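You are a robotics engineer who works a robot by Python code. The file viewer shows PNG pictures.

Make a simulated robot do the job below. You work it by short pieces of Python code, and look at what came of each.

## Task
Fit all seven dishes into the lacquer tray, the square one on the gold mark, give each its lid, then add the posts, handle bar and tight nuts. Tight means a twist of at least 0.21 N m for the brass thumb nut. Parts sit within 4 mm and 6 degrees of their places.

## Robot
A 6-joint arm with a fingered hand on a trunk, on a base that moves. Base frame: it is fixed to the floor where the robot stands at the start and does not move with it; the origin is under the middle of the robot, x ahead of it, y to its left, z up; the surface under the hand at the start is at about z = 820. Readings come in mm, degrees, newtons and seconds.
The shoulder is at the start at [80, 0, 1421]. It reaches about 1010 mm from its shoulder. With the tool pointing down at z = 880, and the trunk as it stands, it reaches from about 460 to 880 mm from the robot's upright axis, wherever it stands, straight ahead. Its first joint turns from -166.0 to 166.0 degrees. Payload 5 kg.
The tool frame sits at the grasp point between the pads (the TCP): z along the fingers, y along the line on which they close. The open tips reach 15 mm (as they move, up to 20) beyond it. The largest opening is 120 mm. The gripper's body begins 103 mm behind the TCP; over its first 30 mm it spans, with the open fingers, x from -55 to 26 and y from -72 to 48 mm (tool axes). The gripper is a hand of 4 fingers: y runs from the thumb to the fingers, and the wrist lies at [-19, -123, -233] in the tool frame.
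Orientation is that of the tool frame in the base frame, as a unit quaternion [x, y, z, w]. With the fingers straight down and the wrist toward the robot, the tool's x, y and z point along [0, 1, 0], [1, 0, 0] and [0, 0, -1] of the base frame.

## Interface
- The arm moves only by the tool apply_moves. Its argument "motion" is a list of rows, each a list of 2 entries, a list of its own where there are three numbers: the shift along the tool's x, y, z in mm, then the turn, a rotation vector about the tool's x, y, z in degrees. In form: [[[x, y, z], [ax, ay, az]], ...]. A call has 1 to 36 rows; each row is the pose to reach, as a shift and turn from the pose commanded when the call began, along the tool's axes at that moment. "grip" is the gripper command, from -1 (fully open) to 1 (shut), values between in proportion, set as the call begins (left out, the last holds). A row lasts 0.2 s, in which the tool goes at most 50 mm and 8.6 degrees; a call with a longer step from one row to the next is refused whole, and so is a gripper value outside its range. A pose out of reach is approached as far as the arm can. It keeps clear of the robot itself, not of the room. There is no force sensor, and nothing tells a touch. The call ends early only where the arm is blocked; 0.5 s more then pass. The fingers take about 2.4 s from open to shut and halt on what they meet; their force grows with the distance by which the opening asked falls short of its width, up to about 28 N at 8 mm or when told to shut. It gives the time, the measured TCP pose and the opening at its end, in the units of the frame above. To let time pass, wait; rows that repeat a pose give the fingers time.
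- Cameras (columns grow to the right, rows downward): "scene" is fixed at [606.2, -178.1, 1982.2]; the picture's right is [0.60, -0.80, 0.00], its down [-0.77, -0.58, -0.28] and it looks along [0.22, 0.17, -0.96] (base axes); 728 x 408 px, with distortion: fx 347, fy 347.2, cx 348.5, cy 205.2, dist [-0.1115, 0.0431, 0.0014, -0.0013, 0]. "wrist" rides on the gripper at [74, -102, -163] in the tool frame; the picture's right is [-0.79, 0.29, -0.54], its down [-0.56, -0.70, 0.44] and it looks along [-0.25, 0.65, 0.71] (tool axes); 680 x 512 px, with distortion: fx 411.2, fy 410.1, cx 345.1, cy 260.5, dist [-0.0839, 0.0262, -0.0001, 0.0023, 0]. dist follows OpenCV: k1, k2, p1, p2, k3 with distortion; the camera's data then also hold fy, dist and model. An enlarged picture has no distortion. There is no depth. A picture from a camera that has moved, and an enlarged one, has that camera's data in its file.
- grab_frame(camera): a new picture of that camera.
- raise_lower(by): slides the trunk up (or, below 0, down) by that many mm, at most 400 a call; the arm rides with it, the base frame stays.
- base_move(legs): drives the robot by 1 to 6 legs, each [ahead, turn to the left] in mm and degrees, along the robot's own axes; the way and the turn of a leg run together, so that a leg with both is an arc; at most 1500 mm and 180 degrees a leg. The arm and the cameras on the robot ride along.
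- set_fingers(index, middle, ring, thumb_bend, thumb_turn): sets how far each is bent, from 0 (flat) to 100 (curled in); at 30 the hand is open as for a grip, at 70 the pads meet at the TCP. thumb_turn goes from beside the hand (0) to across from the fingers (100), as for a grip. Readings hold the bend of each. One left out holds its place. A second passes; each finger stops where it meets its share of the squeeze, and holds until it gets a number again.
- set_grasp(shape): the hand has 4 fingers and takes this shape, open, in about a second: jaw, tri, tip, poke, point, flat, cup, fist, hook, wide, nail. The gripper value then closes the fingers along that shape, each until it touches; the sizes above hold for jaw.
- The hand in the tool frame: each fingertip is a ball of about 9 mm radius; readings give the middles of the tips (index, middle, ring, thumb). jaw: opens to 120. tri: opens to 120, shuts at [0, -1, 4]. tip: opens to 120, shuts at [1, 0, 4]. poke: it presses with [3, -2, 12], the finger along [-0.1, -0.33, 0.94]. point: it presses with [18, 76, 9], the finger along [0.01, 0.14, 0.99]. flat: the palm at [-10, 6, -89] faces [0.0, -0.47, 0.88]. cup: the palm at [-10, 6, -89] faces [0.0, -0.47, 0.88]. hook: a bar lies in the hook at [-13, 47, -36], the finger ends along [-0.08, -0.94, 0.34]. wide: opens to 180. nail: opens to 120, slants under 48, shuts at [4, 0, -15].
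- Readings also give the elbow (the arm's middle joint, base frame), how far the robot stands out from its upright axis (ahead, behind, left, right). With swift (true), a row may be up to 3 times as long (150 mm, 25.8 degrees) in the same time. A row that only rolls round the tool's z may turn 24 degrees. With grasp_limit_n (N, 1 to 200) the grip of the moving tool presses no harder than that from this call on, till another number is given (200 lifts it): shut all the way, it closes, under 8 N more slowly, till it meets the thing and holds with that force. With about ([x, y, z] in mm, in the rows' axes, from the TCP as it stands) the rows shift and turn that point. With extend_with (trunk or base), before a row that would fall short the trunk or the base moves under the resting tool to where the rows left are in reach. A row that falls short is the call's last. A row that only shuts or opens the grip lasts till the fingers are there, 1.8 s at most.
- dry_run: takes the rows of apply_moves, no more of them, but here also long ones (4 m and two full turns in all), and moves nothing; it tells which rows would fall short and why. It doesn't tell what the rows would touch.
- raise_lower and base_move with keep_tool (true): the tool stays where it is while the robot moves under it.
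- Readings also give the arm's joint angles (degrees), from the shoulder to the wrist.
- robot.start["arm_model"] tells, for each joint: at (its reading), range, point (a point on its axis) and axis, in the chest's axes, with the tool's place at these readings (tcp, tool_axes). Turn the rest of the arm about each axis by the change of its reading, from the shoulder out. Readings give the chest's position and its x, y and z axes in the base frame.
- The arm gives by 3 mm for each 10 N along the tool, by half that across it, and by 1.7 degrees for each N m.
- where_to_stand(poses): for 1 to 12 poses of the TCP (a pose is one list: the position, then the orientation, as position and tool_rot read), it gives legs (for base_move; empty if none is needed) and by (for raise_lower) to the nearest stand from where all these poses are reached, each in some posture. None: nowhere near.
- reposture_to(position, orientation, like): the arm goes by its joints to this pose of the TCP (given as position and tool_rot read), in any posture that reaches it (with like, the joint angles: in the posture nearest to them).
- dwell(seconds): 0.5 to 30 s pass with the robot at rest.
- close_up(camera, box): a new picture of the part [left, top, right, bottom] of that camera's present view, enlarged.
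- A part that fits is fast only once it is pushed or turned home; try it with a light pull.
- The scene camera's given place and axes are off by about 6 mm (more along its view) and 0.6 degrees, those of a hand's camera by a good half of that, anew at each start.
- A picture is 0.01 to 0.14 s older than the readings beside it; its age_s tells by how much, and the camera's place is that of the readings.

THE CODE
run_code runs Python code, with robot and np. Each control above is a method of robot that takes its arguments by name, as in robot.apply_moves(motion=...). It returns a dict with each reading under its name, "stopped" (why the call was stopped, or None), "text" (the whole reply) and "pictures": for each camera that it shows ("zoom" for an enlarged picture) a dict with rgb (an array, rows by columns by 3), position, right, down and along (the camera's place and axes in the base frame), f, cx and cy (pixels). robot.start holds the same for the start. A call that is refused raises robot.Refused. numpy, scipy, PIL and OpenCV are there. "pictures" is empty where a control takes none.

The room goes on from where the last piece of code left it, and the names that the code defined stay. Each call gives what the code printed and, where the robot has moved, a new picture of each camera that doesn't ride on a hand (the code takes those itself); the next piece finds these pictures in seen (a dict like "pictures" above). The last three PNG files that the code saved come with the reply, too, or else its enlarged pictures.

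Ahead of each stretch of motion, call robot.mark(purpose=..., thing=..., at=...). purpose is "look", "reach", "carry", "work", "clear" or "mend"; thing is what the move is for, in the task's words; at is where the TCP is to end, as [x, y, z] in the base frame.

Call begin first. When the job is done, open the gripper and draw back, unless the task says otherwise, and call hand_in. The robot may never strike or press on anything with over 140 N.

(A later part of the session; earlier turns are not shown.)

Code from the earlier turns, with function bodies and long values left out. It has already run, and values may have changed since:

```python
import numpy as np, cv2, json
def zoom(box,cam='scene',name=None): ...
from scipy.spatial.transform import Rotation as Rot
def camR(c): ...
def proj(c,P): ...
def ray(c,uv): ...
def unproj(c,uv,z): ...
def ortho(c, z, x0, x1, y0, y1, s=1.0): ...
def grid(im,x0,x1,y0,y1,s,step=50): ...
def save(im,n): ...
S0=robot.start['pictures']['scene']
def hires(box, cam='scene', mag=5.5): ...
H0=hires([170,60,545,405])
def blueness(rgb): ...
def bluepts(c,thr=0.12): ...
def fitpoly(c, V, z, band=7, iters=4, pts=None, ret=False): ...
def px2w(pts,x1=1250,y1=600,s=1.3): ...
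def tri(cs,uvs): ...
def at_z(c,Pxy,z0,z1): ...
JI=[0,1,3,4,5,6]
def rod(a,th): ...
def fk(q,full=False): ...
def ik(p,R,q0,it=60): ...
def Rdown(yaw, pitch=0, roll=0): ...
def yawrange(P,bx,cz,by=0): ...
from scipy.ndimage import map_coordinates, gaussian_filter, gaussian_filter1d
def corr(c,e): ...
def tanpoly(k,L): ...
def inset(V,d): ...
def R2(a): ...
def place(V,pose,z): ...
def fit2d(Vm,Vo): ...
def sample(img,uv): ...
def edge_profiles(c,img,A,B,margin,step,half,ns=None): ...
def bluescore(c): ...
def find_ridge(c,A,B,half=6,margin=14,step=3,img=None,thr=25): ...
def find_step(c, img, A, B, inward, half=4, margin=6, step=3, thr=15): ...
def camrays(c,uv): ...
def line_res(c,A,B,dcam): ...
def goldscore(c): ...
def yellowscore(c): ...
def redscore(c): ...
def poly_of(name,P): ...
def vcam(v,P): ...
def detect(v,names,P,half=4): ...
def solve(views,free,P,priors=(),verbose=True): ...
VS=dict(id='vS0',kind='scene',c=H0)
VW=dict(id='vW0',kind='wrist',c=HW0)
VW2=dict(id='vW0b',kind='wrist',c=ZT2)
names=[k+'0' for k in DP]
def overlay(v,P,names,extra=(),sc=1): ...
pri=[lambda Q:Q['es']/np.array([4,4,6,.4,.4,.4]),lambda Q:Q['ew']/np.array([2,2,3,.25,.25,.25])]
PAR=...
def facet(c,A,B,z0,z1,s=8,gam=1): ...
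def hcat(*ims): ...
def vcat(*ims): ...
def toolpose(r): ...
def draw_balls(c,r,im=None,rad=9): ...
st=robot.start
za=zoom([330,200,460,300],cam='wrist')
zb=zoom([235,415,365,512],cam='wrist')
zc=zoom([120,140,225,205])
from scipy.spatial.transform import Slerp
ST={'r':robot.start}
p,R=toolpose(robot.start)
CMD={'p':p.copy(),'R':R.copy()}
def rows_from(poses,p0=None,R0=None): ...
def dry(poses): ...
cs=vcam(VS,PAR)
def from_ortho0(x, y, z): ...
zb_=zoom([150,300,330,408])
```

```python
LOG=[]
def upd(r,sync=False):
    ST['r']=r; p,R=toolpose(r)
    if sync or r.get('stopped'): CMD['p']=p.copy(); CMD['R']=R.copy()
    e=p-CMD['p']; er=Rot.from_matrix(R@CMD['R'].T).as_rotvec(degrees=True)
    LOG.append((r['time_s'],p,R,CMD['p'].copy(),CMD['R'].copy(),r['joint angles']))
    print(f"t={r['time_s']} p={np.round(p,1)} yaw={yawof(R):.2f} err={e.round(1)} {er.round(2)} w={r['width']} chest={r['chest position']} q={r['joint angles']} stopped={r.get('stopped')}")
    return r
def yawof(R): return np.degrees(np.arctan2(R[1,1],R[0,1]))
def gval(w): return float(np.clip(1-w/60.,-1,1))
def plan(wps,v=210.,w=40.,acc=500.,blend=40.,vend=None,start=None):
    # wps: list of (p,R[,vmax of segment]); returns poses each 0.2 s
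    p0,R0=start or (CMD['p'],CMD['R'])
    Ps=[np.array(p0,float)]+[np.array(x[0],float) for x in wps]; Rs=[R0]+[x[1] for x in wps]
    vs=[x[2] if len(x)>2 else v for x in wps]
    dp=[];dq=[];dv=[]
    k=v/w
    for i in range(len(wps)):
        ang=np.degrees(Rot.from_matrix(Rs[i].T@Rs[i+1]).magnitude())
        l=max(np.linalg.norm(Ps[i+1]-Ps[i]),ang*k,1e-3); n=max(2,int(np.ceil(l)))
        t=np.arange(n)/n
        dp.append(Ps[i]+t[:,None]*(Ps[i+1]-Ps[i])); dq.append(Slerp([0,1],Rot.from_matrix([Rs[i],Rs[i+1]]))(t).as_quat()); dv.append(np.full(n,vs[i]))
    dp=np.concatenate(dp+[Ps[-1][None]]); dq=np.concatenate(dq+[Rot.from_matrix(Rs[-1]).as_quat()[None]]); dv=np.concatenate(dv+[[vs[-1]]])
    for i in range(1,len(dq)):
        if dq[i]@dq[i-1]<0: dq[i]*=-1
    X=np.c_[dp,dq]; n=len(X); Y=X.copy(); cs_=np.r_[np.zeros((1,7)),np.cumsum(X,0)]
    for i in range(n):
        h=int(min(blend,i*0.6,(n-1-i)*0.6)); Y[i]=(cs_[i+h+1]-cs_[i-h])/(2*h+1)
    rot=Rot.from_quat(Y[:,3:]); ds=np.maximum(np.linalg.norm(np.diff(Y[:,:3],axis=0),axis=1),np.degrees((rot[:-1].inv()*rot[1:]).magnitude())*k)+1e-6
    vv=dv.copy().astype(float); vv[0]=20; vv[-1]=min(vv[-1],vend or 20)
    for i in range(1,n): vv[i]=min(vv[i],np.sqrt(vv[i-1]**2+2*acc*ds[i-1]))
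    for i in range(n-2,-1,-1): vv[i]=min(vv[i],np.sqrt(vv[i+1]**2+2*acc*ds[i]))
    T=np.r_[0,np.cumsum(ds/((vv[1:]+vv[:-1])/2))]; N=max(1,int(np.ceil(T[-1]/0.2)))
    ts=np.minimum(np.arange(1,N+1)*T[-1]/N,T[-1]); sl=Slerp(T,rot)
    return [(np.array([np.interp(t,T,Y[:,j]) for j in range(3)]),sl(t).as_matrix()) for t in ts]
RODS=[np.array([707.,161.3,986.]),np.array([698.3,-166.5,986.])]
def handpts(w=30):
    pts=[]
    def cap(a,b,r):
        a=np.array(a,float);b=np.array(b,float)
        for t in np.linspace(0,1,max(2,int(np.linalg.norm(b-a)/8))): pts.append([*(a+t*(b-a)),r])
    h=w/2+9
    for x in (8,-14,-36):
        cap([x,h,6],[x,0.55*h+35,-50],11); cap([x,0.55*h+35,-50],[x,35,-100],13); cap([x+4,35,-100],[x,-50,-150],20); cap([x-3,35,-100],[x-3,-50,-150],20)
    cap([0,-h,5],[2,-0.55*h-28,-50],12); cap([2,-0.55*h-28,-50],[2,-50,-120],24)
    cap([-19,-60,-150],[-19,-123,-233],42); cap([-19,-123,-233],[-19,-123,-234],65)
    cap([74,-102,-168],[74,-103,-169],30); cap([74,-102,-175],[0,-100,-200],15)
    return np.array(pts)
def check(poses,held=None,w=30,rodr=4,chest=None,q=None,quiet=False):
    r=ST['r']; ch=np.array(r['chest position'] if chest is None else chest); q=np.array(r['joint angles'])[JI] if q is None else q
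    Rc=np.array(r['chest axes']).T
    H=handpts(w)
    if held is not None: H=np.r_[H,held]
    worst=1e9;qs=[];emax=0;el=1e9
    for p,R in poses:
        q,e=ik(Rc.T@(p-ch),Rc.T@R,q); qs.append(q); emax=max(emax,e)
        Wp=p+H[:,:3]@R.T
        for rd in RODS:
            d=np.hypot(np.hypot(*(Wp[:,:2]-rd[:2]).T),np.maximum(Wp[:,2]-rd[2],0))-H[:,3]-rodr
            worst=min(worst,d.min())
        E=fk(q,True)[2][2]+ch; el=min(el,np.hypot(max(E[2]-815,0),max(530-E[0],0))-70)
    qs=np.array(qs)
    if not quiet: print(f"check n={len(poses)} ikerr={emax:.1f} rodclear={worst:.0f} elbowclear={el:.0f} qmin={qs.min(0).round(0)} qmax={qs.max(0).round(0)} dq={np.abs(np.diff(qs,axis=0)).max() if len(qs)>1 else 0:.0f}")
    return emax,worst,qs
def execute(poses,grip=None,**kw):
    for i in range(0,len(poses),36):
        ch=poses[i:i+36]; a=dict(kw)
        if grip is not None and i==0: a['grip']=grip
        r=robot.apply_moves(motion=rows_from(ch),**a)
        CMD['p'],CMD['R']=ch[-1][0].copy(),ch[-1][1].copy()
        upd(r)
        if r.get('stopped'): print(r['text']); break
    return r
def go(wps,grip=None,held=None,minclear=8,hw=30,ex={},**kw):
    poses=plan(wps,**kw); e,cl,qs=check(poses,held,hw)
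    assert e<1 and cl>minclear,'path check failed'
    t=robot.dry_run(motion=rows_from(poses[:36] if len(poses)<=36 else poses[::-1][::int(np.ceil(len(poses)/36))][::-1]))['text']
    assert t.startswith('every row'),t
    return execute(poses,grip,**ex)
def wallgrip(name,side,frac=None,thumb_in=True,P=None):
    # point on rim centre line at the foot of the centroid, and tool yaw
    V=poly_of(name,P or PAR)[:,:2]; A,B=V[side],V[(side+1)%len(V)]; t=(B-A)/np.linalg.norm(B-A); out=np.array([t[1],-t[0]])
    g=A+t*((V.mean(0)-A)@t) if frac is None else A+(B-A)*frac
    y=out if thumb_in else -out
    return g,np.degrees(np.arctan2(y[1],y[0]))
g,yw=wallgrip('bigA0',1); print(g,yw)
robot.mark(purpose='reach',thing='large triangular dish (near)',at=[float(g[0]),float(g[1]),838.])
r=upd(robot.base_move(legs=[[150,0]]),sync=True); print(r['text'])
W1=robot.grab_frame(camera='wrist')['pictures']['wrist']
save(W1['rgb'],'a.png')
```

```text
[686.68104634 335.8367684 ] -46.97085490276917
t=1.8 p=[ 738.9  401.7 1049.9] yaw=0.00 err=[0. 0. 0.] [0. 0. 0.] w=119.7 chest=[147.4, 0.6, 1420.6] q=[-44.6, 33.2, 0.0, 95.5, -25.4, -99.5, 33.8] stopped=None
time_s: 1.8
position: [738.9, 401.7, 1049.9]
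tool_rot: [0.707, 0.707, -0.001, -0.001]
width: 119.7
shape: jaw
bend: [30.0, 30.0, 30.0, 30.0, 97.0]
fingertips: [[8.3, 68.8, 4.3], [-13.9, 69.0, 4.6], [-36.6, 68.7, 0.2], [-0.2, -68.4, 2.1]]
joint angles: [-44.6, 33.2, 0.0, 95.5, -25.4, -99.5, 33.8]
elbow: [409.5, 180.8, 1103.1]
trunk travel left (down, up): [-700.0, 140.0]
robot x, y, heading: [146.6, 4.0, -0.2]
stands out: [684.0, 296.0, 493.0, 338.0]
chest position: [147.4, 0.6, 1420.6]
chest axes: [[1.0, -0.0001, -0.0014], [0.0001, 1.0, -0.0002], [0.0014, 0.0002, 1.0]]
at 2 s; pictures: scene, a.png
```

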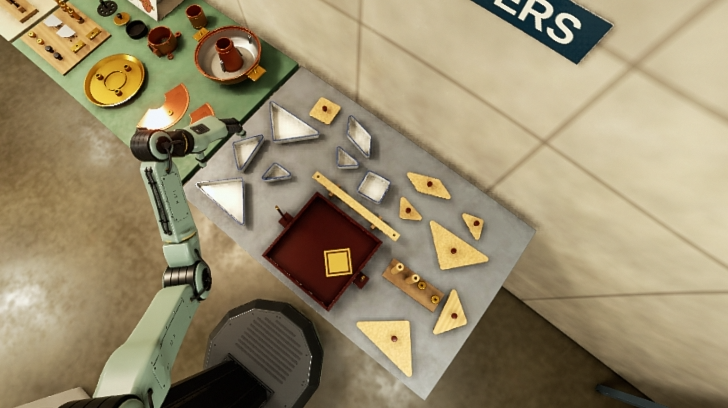

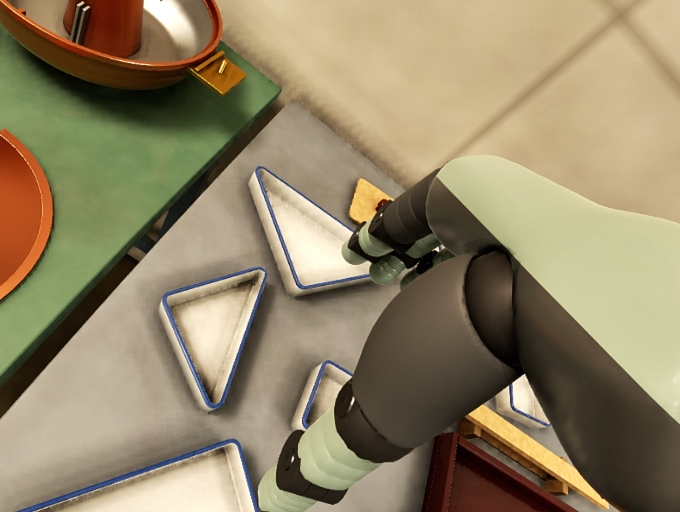

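```python
VIEWS=[VS,VW,VW2]
def wview(id,box=(0,0,680,512),mag=1.8):
    c=hires(list(box),cam='wrist',mag=mag)
    v=dict(id=id,kind='wrist',c=c,r=ST['r']); return v
V1=wview('vW1')
print(V1['c']['position'],W1['position'])
go([([g[0],g[1],905],Rdown(yw))],grip=gval(28))
print(ST['r']['fingertips'],ST['r']['bend'])
V2=wview('vW2')
save(V2['c']['rgb'],'a.png')
```

```text
[ 636.3  478.2 1212.8] [ 636.3  478.2 1212.8]
check n=8 ikerr=0.0 rodclear=99 elbowclear=233 qmin=[ -49.   26.   82.  -39. -107.   36.] qmax=[ -45.   33.   95.  -27. -100.   83.] dq=8
t=3.9 p=[683.7 335.9 904. ] yaw=-47.08 err=[-3.   0.1 -1. ] [ 0.11  0.04 -0.11] w=30.0 chest=[144.9, 0.0, 1421.1] q=[-48.8, 25.8, 0.0, 82.0, -38.8, -107.6, 83.6] stopped=None
[[7.9, 20.1, 3.9], [-14.3, 23.2, 3.9], [-36.2, 23.8, -0.7], [0.0, -21.7, 2.4]] [64.0, 61.0, 61.0, 60.0, 100.0]
at 4 s; pictures: scene, a.png
```

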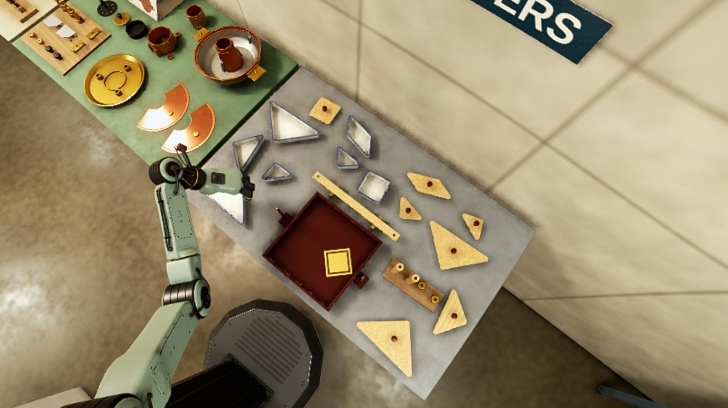

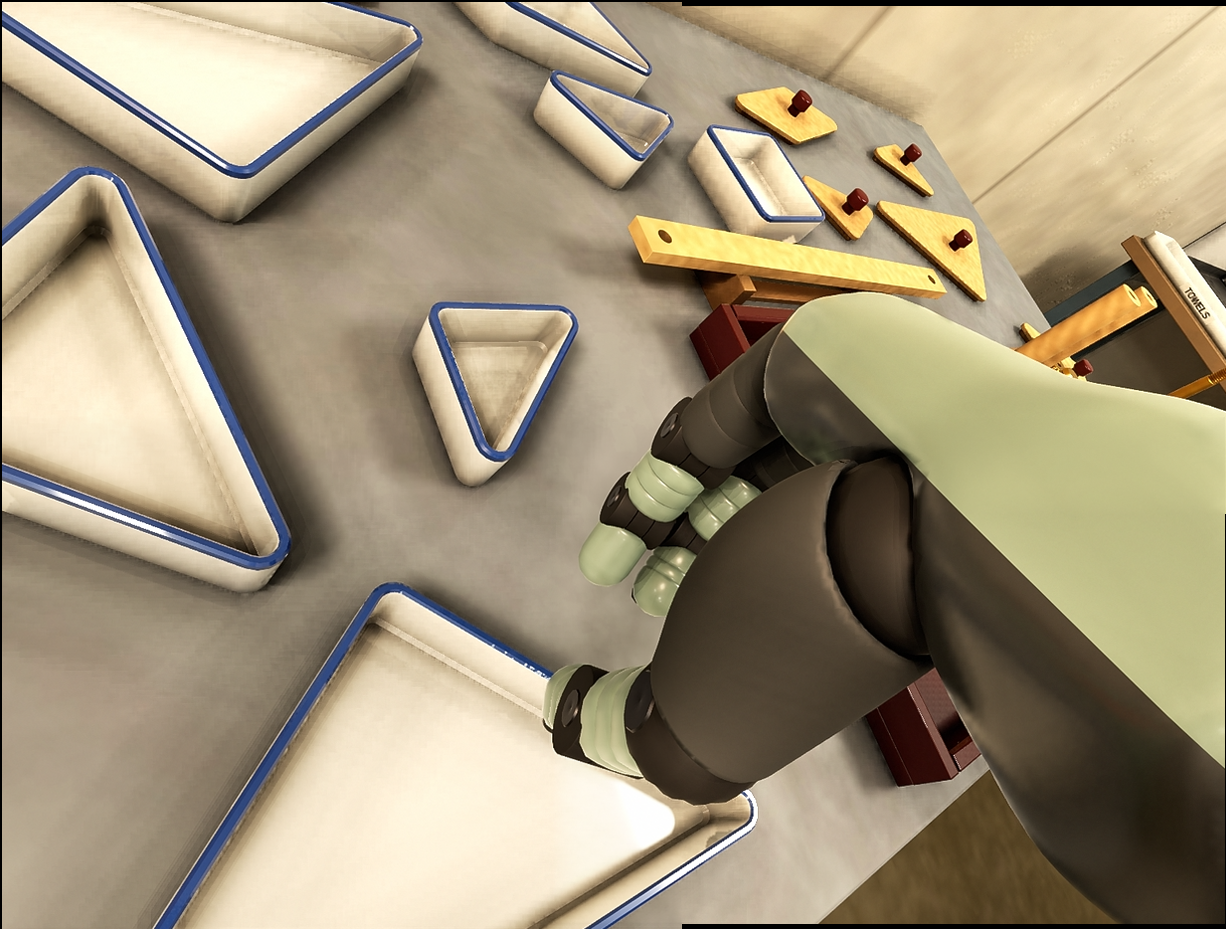

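```python
def addview(v,names,P,halfs=(7,4,2.5)):
    P[v['id']]=np.zeros(6)
    for h in halfs:
        detect(v,names,P,half=h)
        P.update(solve([v],[v['id']],P,[lambda Q:Q[v['id']]/np.array([4,4,4,.5,.5,.5])],verbose=False))
    print(v['id'],P[v['id']].round(2),[(n,i,len(d)) for n,i,d,_ in v['obs']])
addview(V1,['bigA0','bigB0','med0','smA0','sq0','tray'],PAR)
addview(V2,names+['tray'],PAR)
VW2['id']='vW0'; PAR['vW0']=np.zeros(6)
VIEWS=[VS,VW,VW2,V1,V2]
def viewpri(ids): return [(lambda Q,i=i:Q[i]/np.array([.5,.5,.5,.06,.06,.06])) for i in ids]
ids=['vW0','vW1','vW2']
PAR=solve(VIEWS,['es','ew','Ld','zr','mark','tray']+names+ids,PAR,pri+viewpri(ids))
za=zoom([290,260,420,440],cam='wrist')
save(hcat(draw_balls(corr(za,PAR['ew']),ST['r']),draw_balls(za,ST['r'])),'a.png')
save(overlay(V2,PAR,names+['tray']),'b.png')
```

```text
vW1 [ 0.35 -0.77  1.06  0.18 -0.17  0.12] [('bigA0', 1, 18), ('bigA0', 2, 44), ('bigB0', 0, 50), ('bigB0', 1, 32), ('bigB0', 2, 49), ('med0', 0, 33), ('med0', 1, 33), ('med0', 2, 50), ('smA0', 1, 8), ('smA0', 2, 20), ('sq0', 0, 8), ('sq0', 1, 21), ('tray', 0, 49)]
vW2 [-1.29  1.16  0.65 -0.02 -0.03 -0.03] [('bigA0', 0, 6), ('bigA0', 1, 18), ('bigA0', 2, 30), ('bigB0', 0, 24), ('bigB0', 1, 51), ('bigB0', 2, 10), ('med0', 0, 12), ('med0', 1, 14), ('med0', 2, 50), ('smA0', 0, 31), ('smA0', 1, 20), ('smA0', 2, 20), ('smB0', 0, 20), ('smB0', 1, 31), ('smB0', 2, 20), ('sq0', 0, 21), ('sq0', 1, 21), ('sq0', 3, 21), ('par0', 0, 32), ('tray', 0, 6), ('tray', 2, 8)]
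es [ 6.500e-01  1.940e+00  1.209e+01 -2.000e-02  1.000e-02  2.900e-01] +- [2.01 1.93 3.31 0.07 0.07 0.16]
ew [ 1.14  0.4  -3.15 -0.11 -0.15  0.07] +- [1.41 1.18 1.75 0.1  0.08 0.12]
Ld [261.85   2.19] +- [0.89 0.07]
zr [844.52] +- [2.51]
mark [699.36 -66.73  -1.49  84.72 826.13] +- [1.42 1.48 0.2  0.28 2.55]
tray [701.2   -1.31  -1.42 282.17 847.77] +- [1.28 1.32 0.16 0.9  2.52]
bigA0 [644.   378.51  -1.78] +- [0.78 0.79 0.17]
bigB0 [983.9  385.04 -88.92] +- [1.42 1.36 0.17]
med0 [814.42 441.15 143.55] +- [1.05 1.04 0.17]
smA0 [812.83 294.8  -44.6 ] +- [1.03 1.   0.2 ]
smB0 [1001.73  133.95   -5.53] +- [1.59 1.53 0.23]
sq0 [978.24  -8.04 -37.35] +- [1.73 1.71 0.21]
par0 [1105.52  149.4   -13.7 ] +- [1.85 1.76 0.18]
vW0 [-0.16 -0.12 -0.3  -0.05  0.03 -0.03] +- [0.41 0.4  0.42 0.04 0.04 0.04]
vW1 [ 0.31  0.07  0.24  0.06 -0.05  0.05] +- [0.41 0.43 0.36 0.04 0.04 0.04]
vW2 [-0.08  0.07 -0.04 -0.01  0.02 -0.01] +- [0.46 0.47 0.44 0.04 0.04 0.04]
vS0 bigA00:-0.07/60 bigA01:-0.08/51 bigA02:-0.12/24 bigB00:-0.06/51 bigB01:0.04/51 bigB02:-0.05/75 med00:0.08/33 med01:-0.01/33 med02:0.06/50 smA00:0.00/32 smA01:-0.22/20 smA02:0.11/20 smB00:-0.01/20 smB01:0.03/32 smB02:0.02/20 sq00:-0.06/21 sq01:0.02/21 sq02:0.00/21 sq03:-0.05/21 par00:-0.07/33 par01:0.00/20 par02:-0.00/33 par03:0.01/20 mark0:0.10/25 mark1:-0.01/25 mark2:0.03/25 mark3:0.02/25 tray0:0.05/9 tray1:-0.00/50 tray2:-0.04/69
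vW0 bigA00:-0.21/54 bigA01:0.07/30 bigA02:-0.05/51 bigB00:0.19/50 bigB01:0.15/24 bigB02:0.33/67 med00:-0.04/33 med01:0.18/33 med02:-0.07/49 smA00:-0.02/23 smA01:0.02/6 smA02:-0.03/20 mark0:-0.06/25 mark1:-0.03/15 mark3:-0.06/25 tray3:-0.02/8
vW0 bigA00:-0.21/54 bigA01:0.07/30 bigA02:-0.05/51 bigB00:0.19/50 bigB01:0.15/24 bigB02:0.33/67 med00:-0.04/33 med01:0.18/33 med02:-0.07/49 smA00:-0.02/23 smA01:0.02/6 smA02:-0.03/20 mark0:-0.06/25 mark1:-0.03/15 mark3:-0.06/25 tray3:-0.02/8
vW1 bigA01:-0.12/18 bigA02:-0.02/44 bigB00:0.15/50 bigB01:0.05/32 bigB02:0.16/49 med00:-0.05/33 med01:-0.16/33 med02:-0.09/50 smA01:0.00/8 smA02:-0.04/20 sq00:0.06/8 sq01:0.03/21 tray0:0.07/49
vW2 bigA00:-0.02/6 bigA01:-0.06/18 bigA02:0.01/30 bigB00:0.09/24 bigB01:-0.02/51 bigB02:0.43/10 med00:-0.13/12 med01:-0.14/14 med02:-0.04/50 smA00:0.09/31 smA01:0.25/20 smA02:0.04/20 smB00:0.15/20 smB01:0.60/31 smB02:0.26/20 sq00:0.08/21 sq01:0.05/21 sq03:0.28/21 par00:0.43/32 tray0:-0.13/6 tray2:0.07/8
at 4 s; pictures: a.png, b.png
```

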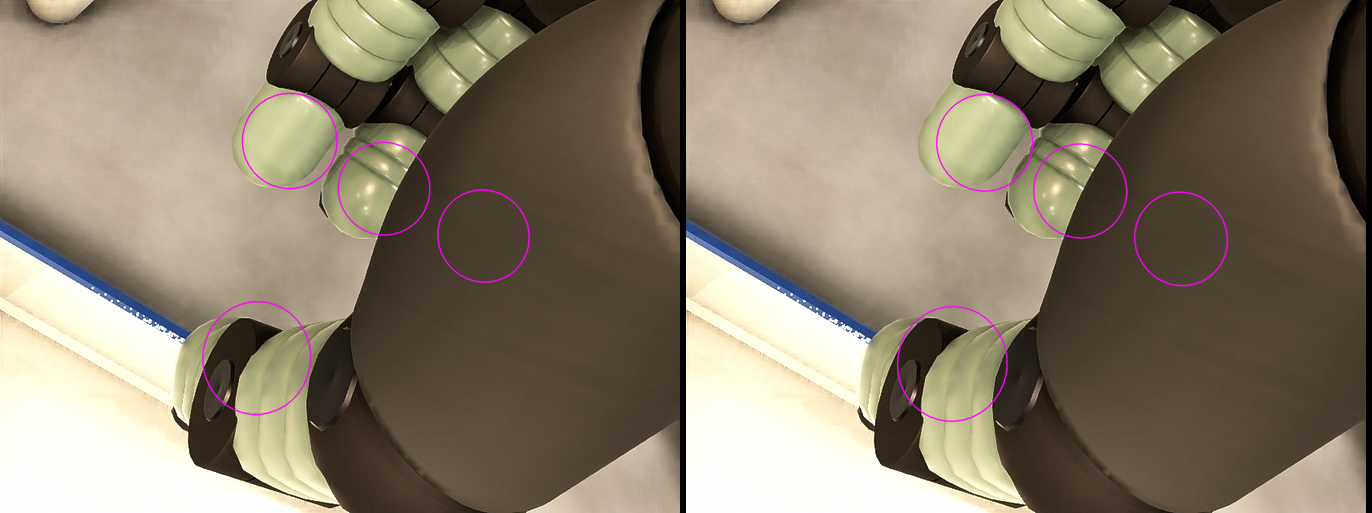

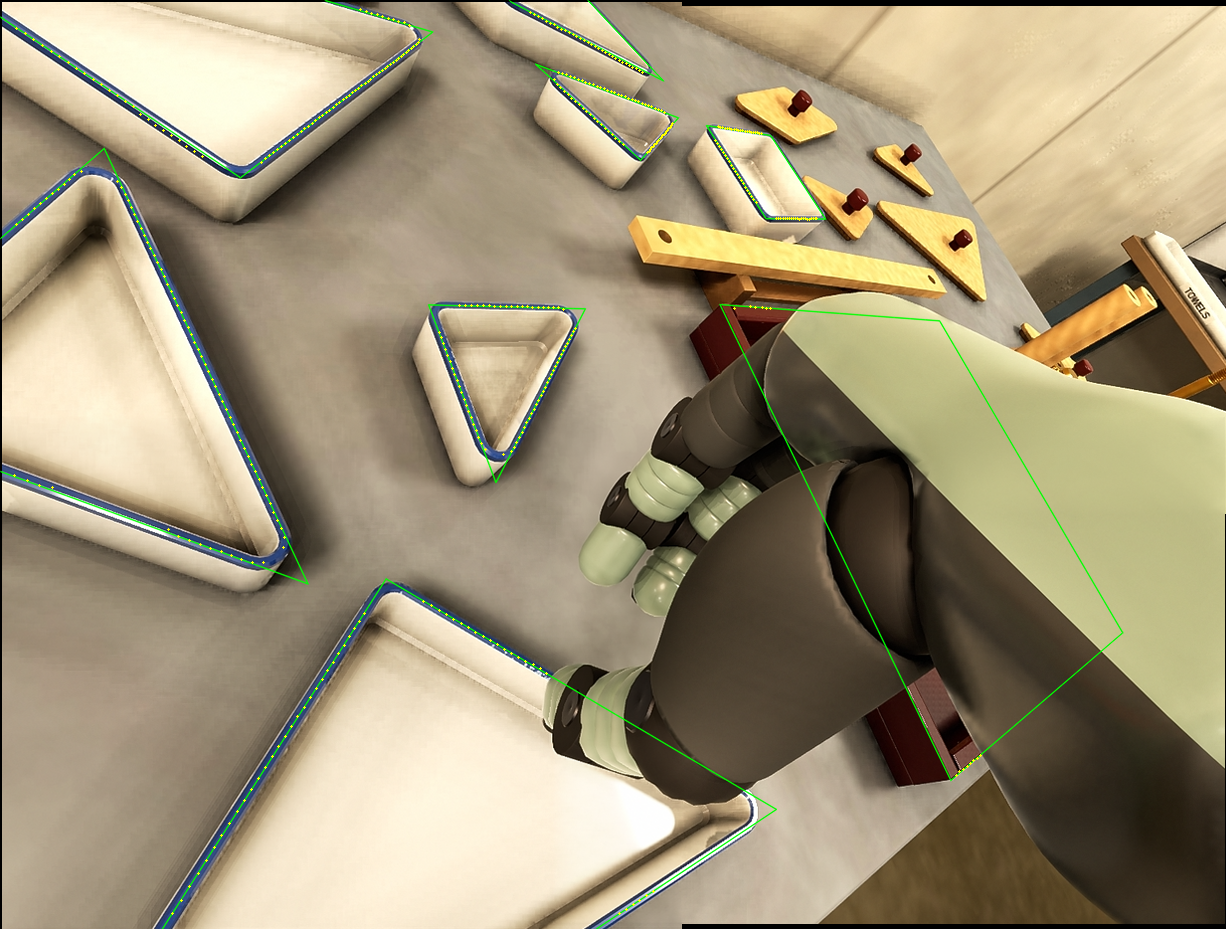

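```python
def resync():
    p,R=toolpose(ST['r']); CMD['p']=p.copy(); CMD['R']=R.copy()
def squeeze(val=1.0,n=1,**kw):
    r=robot.apply_moves(motion=[[[0,0,0],[0,0,0]]]*n,grip=val,**kw); upd(r); print(r['fingertips'],r['bend']); return r
resync()
g,yw=wallgrip('bigA0',1); print(g,yw)
go([([g[0],g[1],840],Rdown(yw))],v=120)
print(ST['r']['fingertips'])
squeeze()
V3=wview('vW3')
save(V3['c']['rgb'],'a.png')
```

```text
[684.99005301 335.33505201] -46.7801140375917
check n=4 ikerr=0.0 rodclear=98 elbowclear=234 qmin=[ -49.   25.   72.  -38. -106.   85.] qmax=[-49.  26.  80. -37. -99.  90.] dq=3
t=5.1 p=[685.3 336.  840.4] yaw=-46.93 err=[0.3 0.7 0.4] [-0.04  0.11 -0.15] w=28.0 chest=[144.7, 0.0, 1421.1] q=[-48.7, 25.0, 0.0, 72.5, -37.3, -99.4, 89.9] stopped=None
[[7.7, 22.8, 4.8], [-14.3, 23.2, 3.9], [-36.2, 23.8, -0.7], [-0.1, -24.4, 3.5]]
t=6.8 p=[685.4 336.1 840.4] yaw=-46.82 err=[0.4 0.8 0.4] [ 0.06  0.15 -0.04] w=0.0 chest=[144.6, 0.1, 1421.1] q=[-48.7, 24.9, 0.0, 72.5, -37.3, -99.3, 89.8] stopped=None
[[7.9, 7.4, 5.0], [-13.9, 8.0, 3.8], [-36.0, 8.1, 1.3], [-0.2, -10.2, 3.4]] [70.0, 70.0, 70.0, 70.0, 100.0]
at 7 s; pictures: scene, a.png
```

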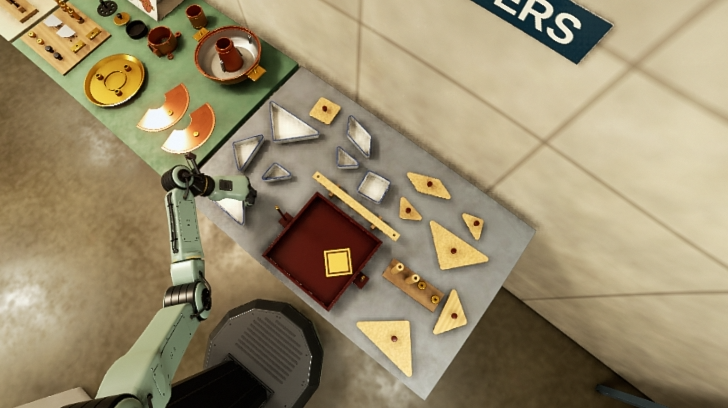

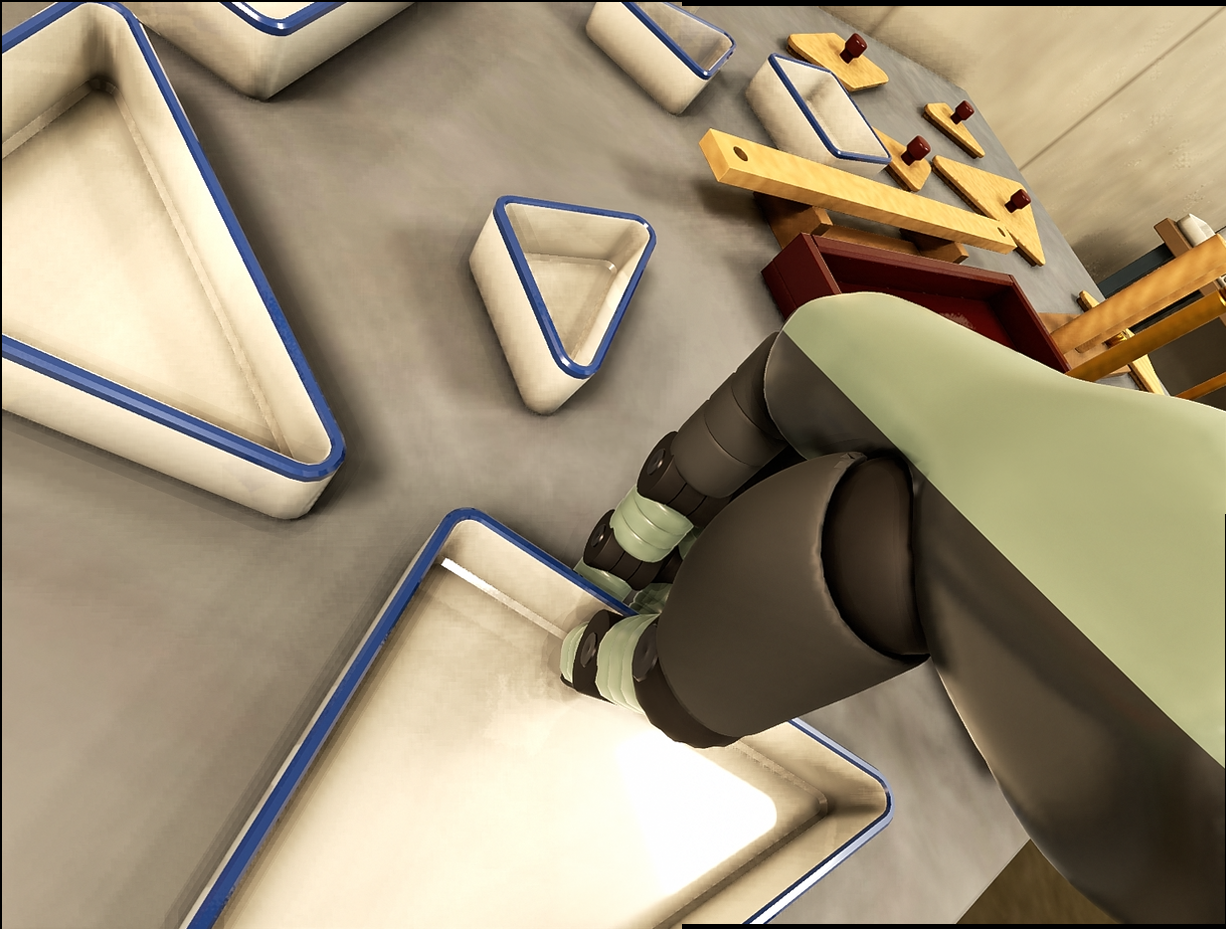

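```python
PAR['zfl']=np.array([10.])
def rim_local(k,P): 
    V=inset(tanpoly(k,P['Ld'][0])[0],P['Ld'][1]); return np.c_[V,np.zeros(len(V))]
def pose6R(q): return Rot.from_rotvec(np.radians([q[4],q[5],0])).as_matrix()@Rot.from_euler('z',q[2],degrees=True).as_matrix()
_poly_old=poly_of
def poly_of(name,P):
    if name[-1]=='h':
        q=P[name]; return rim_local(name[:-1],P)@pose6R(q).T+np.array([q[0],q[1],q[3]])
    return _poly_old(name,P)
def to6(p,R):
    z=R[:,2]; ax=np.cross([0,0,1],z); s=np.linalg.norm(ax); rv=ax/s*np.arctan2(s,z[2]) if s>1e-9 else np.zeros(3)
    Rz=Rot.from_rotvec(-rv).as_matrix()@R
    return np.array([p[0],p[1],np.degrees(np.arctan2(Rz[1,0],Rz[0,0])),p[2],*np.degrees(rv[:2])])
def from6(q): return np.array([q[0],q[1],q[3]]),pose6R(q)
HELD={}
def fit_held(k,views,statics=(),halfs=(8,5,3,2),init=None,verbose=True):
    # HELD[k]=(p,R) of dish rim frame in tool frame
    tp,tR=toolpose(ST['r']); n=k+'h'
    PAR[n]=to6(tp+tR@HELD[k][0],tR@HELD[k][1]) if init is None else init
    q0=PAR[n].copy(); ids=[v['id'] for v in views if v['kind']=='wrist']
    for i in ids: PAR.setdefault(i,np.zeros(6))
    for h in halfs:
        for v in views: detect(v,[n]+(list(statics) if v['kind']=='wrist' else []),PAR,half=h)
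        PAR.update(solve(views,[n]+ids,PAR,viewpri(ids)+[lambda Q:(Q[n]-q0)/np.array([10,10,8,10,8,8])],verbose=verbose and h==halfs[-1]))
    p,R=from6(PAR[n]); HELD[k]=(tR.T@(p-tp),tR.T@R)
    return PAR[n]
def set_held(k,name=None):
    tp,tR=toolpose(ST['r']); q=PAR[name or k+'0']; p,R=from6([q[0],q[1],q[2],PAR['zr'][0],0,0]); HELD[k]=(tR.T@(p-tp),tR.T@R)
set_held('bigA')
fit_held('bigA',[V3],['bigB0','med0','smA0','smB0','sq0','tray'])
robot.mark(purpose='carry',thing='large triangular dish (near)',at=[657.,-44.,850.])
go([(CMD['p']+[0,0,65],CMD['R'])],v=90)
print(ST['r']['fingertips'])
V4=wview('vW4')
save(V4['c']['rgb'],'a.png')
```

```text
bigAh [643.97 378.45  -2.16 845.15   0.95   1.18] +- [1.32 1.19 0.59 3.02 3.18 4.05]
vW3 [-0.28  0.13  0.74  0.11  0.08 -0.11] +- [0.17 0.14 0.17 0.02 0.02 0.02]
vW3 bigAh0:0.01/11 bigAh1:-0.01/28 bigAh2:0.03/29 med00:0.02/5 med01:0.07/21 med02:0.07/48 smA00:0.14/30 smA01:0.36/20 smA02:0.11/20 smB00:0.10/17 smB01:0.66/11 smB02:0.25/14 sq00:0.28/21 sq01:0.29/21 sq03:0.39/21 tray0:0.06/25 tray3:0.11/18
check n=5 ikerr=0.0 rodclear=98 elbowclear=234 qmin=[ -49.   25.   74.  -39. -107.   83.] qmax=[ -49.   26.   82.  -38. -100.   89.] dq=2
t=8.2 p=[686.6 335.  907.5] yaw=-46.82 err=[ 1.6 -0.3  2.5] [-0.13 -0.3  -0.04] w=0.0 chest=[145.1, 0.2, 1421.1] q=[-48.8, 25.9, 0.0, 81.9, -39.3, -107.4, 83.3] stopped=None
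[[4.5, 7.9, 4.4], [-14.2, 7.3, 3.1], [-34.7, 4.0, -1.7], [-0.1, -8.9, 2.9]]
at 8 s; pictures: scene, a.png
```

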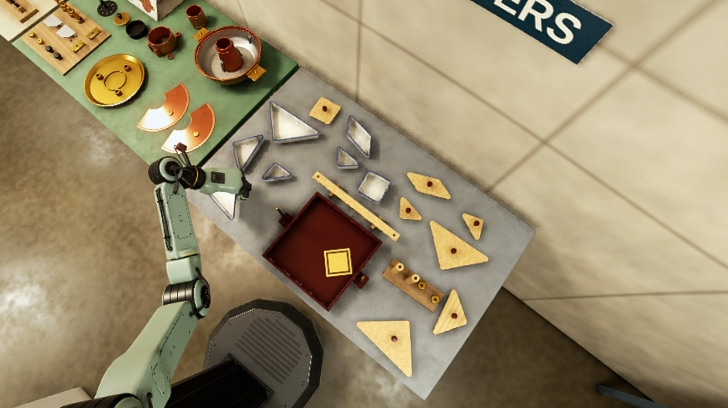

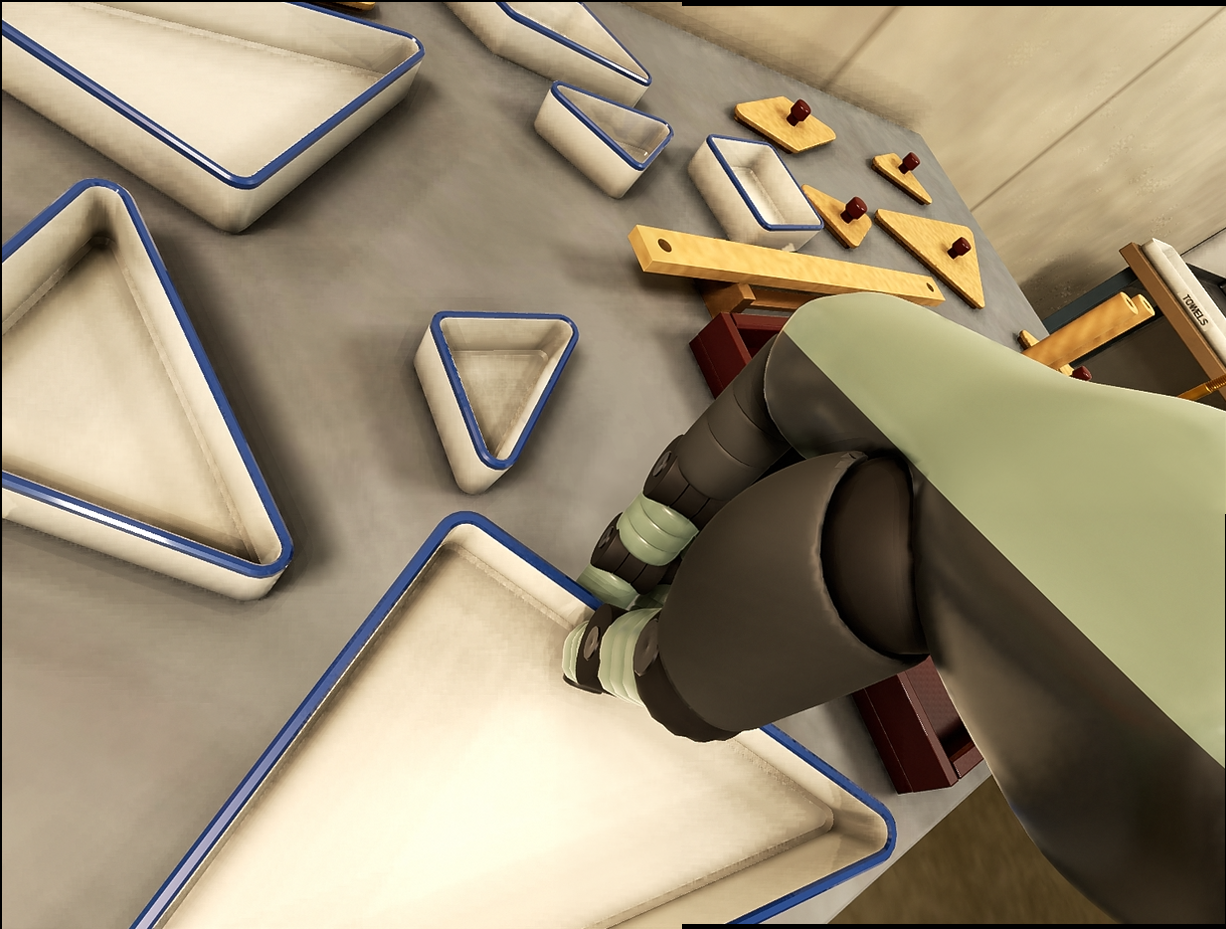

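```python
def sview(id,P3,pad=12,mag=5.5):
    uv=proj(corr(S0,PAR['es']),P3); l,t=uv.min(0)-pad; r,b=uv.max(0)+pad
    c=hires([max(0,l),max(0,t),min(728,r),min(408,b)],mag=mag); return dict(id=id,kind='scene',c=c)
S4=sview('vS4',poly_of('bigA0',PAR),pad=18)
def search_held(k,views,rng=(-25,8),tw=(-8,8),ro=(-8,8)):
    tp,tR=toolpose(ST['r']); best=(-1e9,)
    V=rim_local(k,PAR); Pp=np.concatenate([np.linspace(V[i],V[(i+1)%len(V)],25)[2:-2] for i in range(len(V))])
    Pt=Pp@HELD[k][1].T+HELD[k][0]; piv=np.array([0,0,4.])
    ims=[(vcam(v,PAR),gaussian_filter((bluescore(v['c'])>20).astype(np.float32),4)) for v in views]
    for a in np.arange(rng[0],rng[1]+.1,1.):
        for b in np.arange(ro[0],ro[1]+.1,2.):
            for cz in np.arange(tw[0],tw[1]+.1,1.):
                D=Rot.from_euler('xyz',[a,b,cz],degrees=True).as_matrix(); Wp=tp+((Pt-piv)@D.T+piv)@tR.T
                sc=sum(np.nansum(sample(im,proj(c,Wp))) for c,im in ims)
                if sc>best[0]: best=(sc,a,b,cz,D)
    D=best[4]; print('search',best[:4])
    return to6(tp+tR@(D@(HELD[k][0]-piv)+piv),tR@D@HELD[k][1])
HELD0=dict(HELD)
q=search_held('bigA',[V4,S4])
fit_held('bigA',[V4,S4],['bigB0','med0','smA0','smB0','sq0','tray'],init=q)
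print(HELD0['bigA'][0],HELD['bigA'][0],Rot.from_matrix(HELD['bigA'][1]@HELD0['bigA'][1].T).as_rotvec(degrees=True))
print(poly_of('bigAh',PAR))
save(overlay(V4,PAR,['bigAh']),'a.png'); save(overlay(S4,PAR,['bigAh']),'b.png')
```

```text
search (np.float32(24.224115), np.float64(-19.0), np.float64(-8.0), np.float64(4.0))
bigAh [646.09 382.08  -6.2  892.99 -14.03  -8.72] +- [0.12 0.2  0.1  0.51 0.39 0.4 ]
vW4 [-1.09 -0.83  0.13 -0.05  0.04 -0.04] +- [0.19 0.16 0.09 0.02 0.03 0.02]
vW4 bigAh0:0.04/16 bigAh1:0.02/29 bigAh2:0.01/26 bigB00:0.17/24 bigB01:0.04/50 bigB02:0.35/17 med00:-0.12/13 med01:-0.04/13 med02:-0.01/49 smA00:0.14/30 smA01:0.22/20 smA02:0.04/20 smB00:0.13/20 smB01:0.46/31 smB02:0.40/20 sq00:0.31/21 sq01:0.11/21 sq03:0.17/21 tray2:0.06/9
vS4 bigAh0:-0.02/47 bigAh1:0.01/28
[ -1.23865288 -59.24477223  -4.59949381] [  2.6429966  -62.12679454  14.19648915] [-17.3749654   -2.70440505   3.9321123 ]
[[621.15660595 507.10590421 857.57827008]
 [589.71161454 264.21533953 913.85625591]
 [728.66060854 374.81291418 907.75163959]]
at 8 s; pictures: a.png, b.png
```

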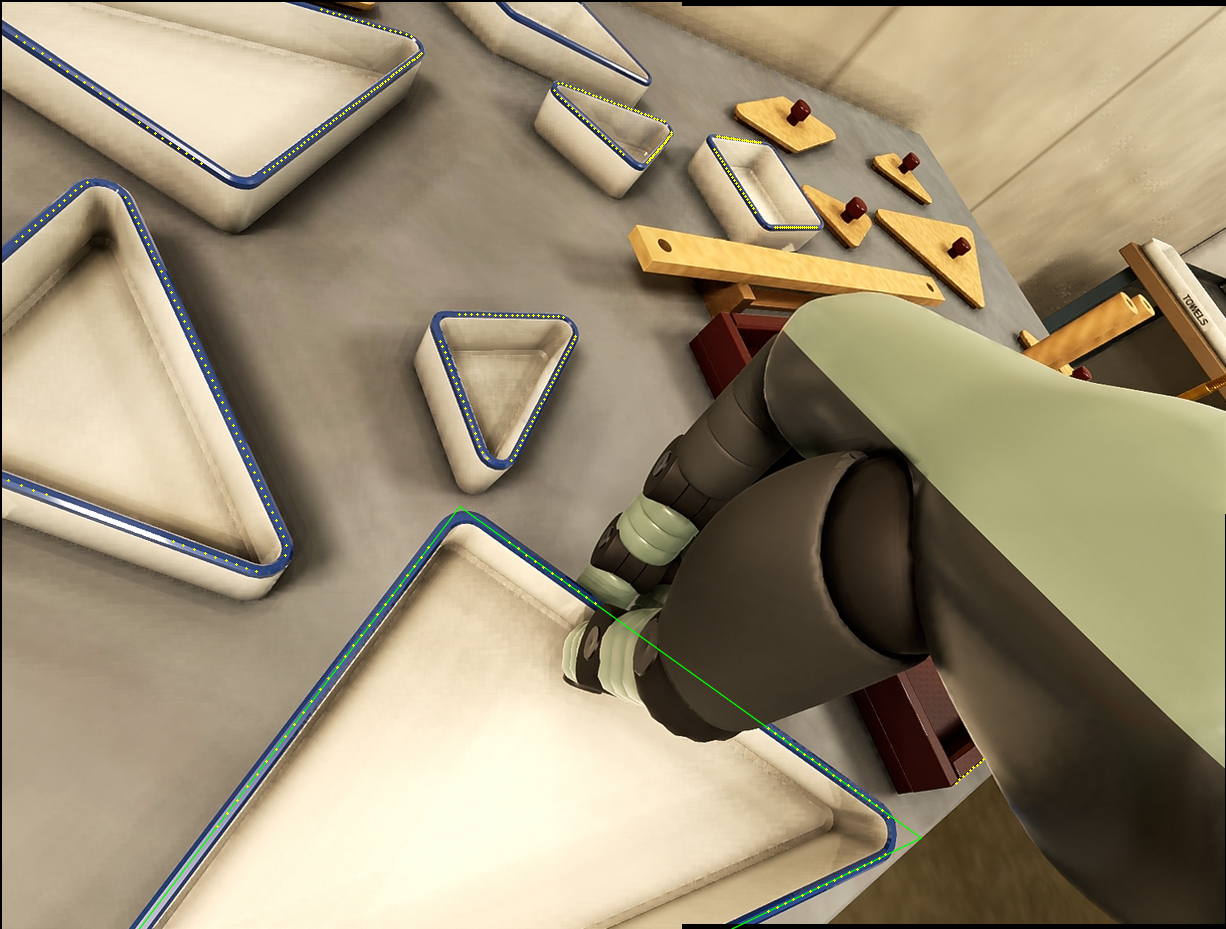

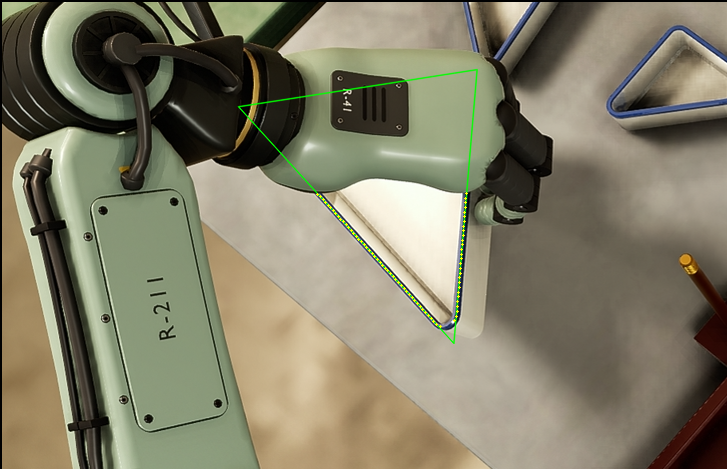

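```python
print(robot.grab_frame(camera='wrist')['text'][:60])
def heldpts(k,h=30):
    V=rim_local(k,PAR); Pp=np.concatenate([np.linspace(V[i],V[(i+1)%len(V)],30) for i in range(len(V))])
    Pp=np.r_[Pp,Pp-[0,0,h-2]]
    return np.c_[Pp@HELD[k][1].T+HELD[k][0],np.full(len(Pp),2)]
def target(k,P=None,L=None):
    P=P or PAR; t=P['tray']; c=tanpoly(k,L or P['Ld'][0])[1]
    return np.r_[t[:2]+R2(t[2])@c,t[2]]
def tool_for(k,pose,z,H=None):
    H=H or HELD[k]; R=Rot.from_euler('z',pose[2],degrees=True).as_matrix(); tR=R@H[1].T
    return np.array([pose[0],pose[1],z])-tR@H[0],tR
tA=target('bigA'); print(tA, tool_for('bigA',tA,PAR['zr'][0]+10,HELD0['bigA']))
Rc=Rdown(-43.5)
wps=[([640,315,950],Rc),([612,250,950],Rc),([612,60,950],Rc),([672,-42,950],Rc),([672,-42,915],Rc)]
for cz in (1421,1480,1520):
    check(plan(wps,v=150),heldpts('bigA'),w=3,chest=[145,0,cz])
```

```text
taken
[613.9399677    0.85315403  -1.4192296 ] (array([655.99696285, -41.02306703, 851.32279163]), array([[ 0.7203145 ,  0.69340694,  0.01827145],
       [ 0.69364255, -0.72016002, -0.01515102],
       [ 0.00265255,  0.02358736, -0.99971826]]))
check n=17 ikerr=10.2 rodclear=45 elbowclear=235 qmin=[ -50.   -3.   85.  -42. -115.   39.] qmax=[ -5.  25. 129. -27. -93.  82.] dq=7
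check n=17 ikerr=0.0 rodclear=45 elbowclear=283 qmin=[ -50.   -6.   77.  -40. -109.   44.] qmax=[ -5.  23. 122. -27. -84.  88.] dq=8
check n=17 ikerr=0.0 rodclear=45 elbowclear=316 qmin=[ -50.   -8.   71.  -38. -104.   47.] qmax=[ -5.  23. 116. -27. -78.  92.] dq=8
at 8 s; pictures: none, as the robot has not moved
```

```python
upd(robot.raise_lower(by=60),sync=True); print(ST['r']['fingertips'])
wps=[([640,315,958],Rc),([622,250,955],Rc),([622,60,955],Rc),([668,-43,950],Rc),([668,-43,925],Rc,90)]
go(wps,held=heldpts('bigA'),hw=3,v=150,acc=350)
print(ST['r']['fingertips'])
V5=wview('vW5')
tp,tR=toolpose(ST['r'])
S5=sview('vS5',np.r_[poly_of('tray',PAR)],pad=10)
save(V5['c']['rgb'],'a.png'); save(S5['c']['rgb'],'b.png')
```

```text
t=9.5 p=[685.6 335.5 966.7] yaw=-46.82 err=[0. 0. 0.] [0. 0. 0.] w=0.0 chest=[145.5, 0.6, 1480.3] q=[-48.9, 25.9, 0.0, 81.9, -39.2, -107.4, 83.4] stopped=None
[[8.0, 7.2, 5.6], [-15.4, 7.6, 4.3], [-34.8, 6.7, -0.1], [1.2, -10.2, 4.3]]
check n=17 ikerr=0.0 rodclear=35 elbowclear=283 qmin=[ -50.   -5.   84.  -40. -109.   43.] qmax=[ -5.  24. 121. -27. -85.  83.] dq=6
t=13.2 p=[669.4 -41.8 924.1] yaw=-43.33 err=[ 1.4  1.2 -0.9] [ 0.26 -0.01  0.17] w=0.0 chest=[145.5, 0.1, 1480.3] q=[-4.5, -4.0, 0.0, 114.9, -26.4, -84.8, 44.2] stopped=None
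[[8.0, 7.2, 5.6], [-14.3, 7.8, 4.4], [-36.4, 5.5, 0.0], [1.2, -10.2, 4.3]]
at 13 s; pictures: scene, a.png, b.png
```

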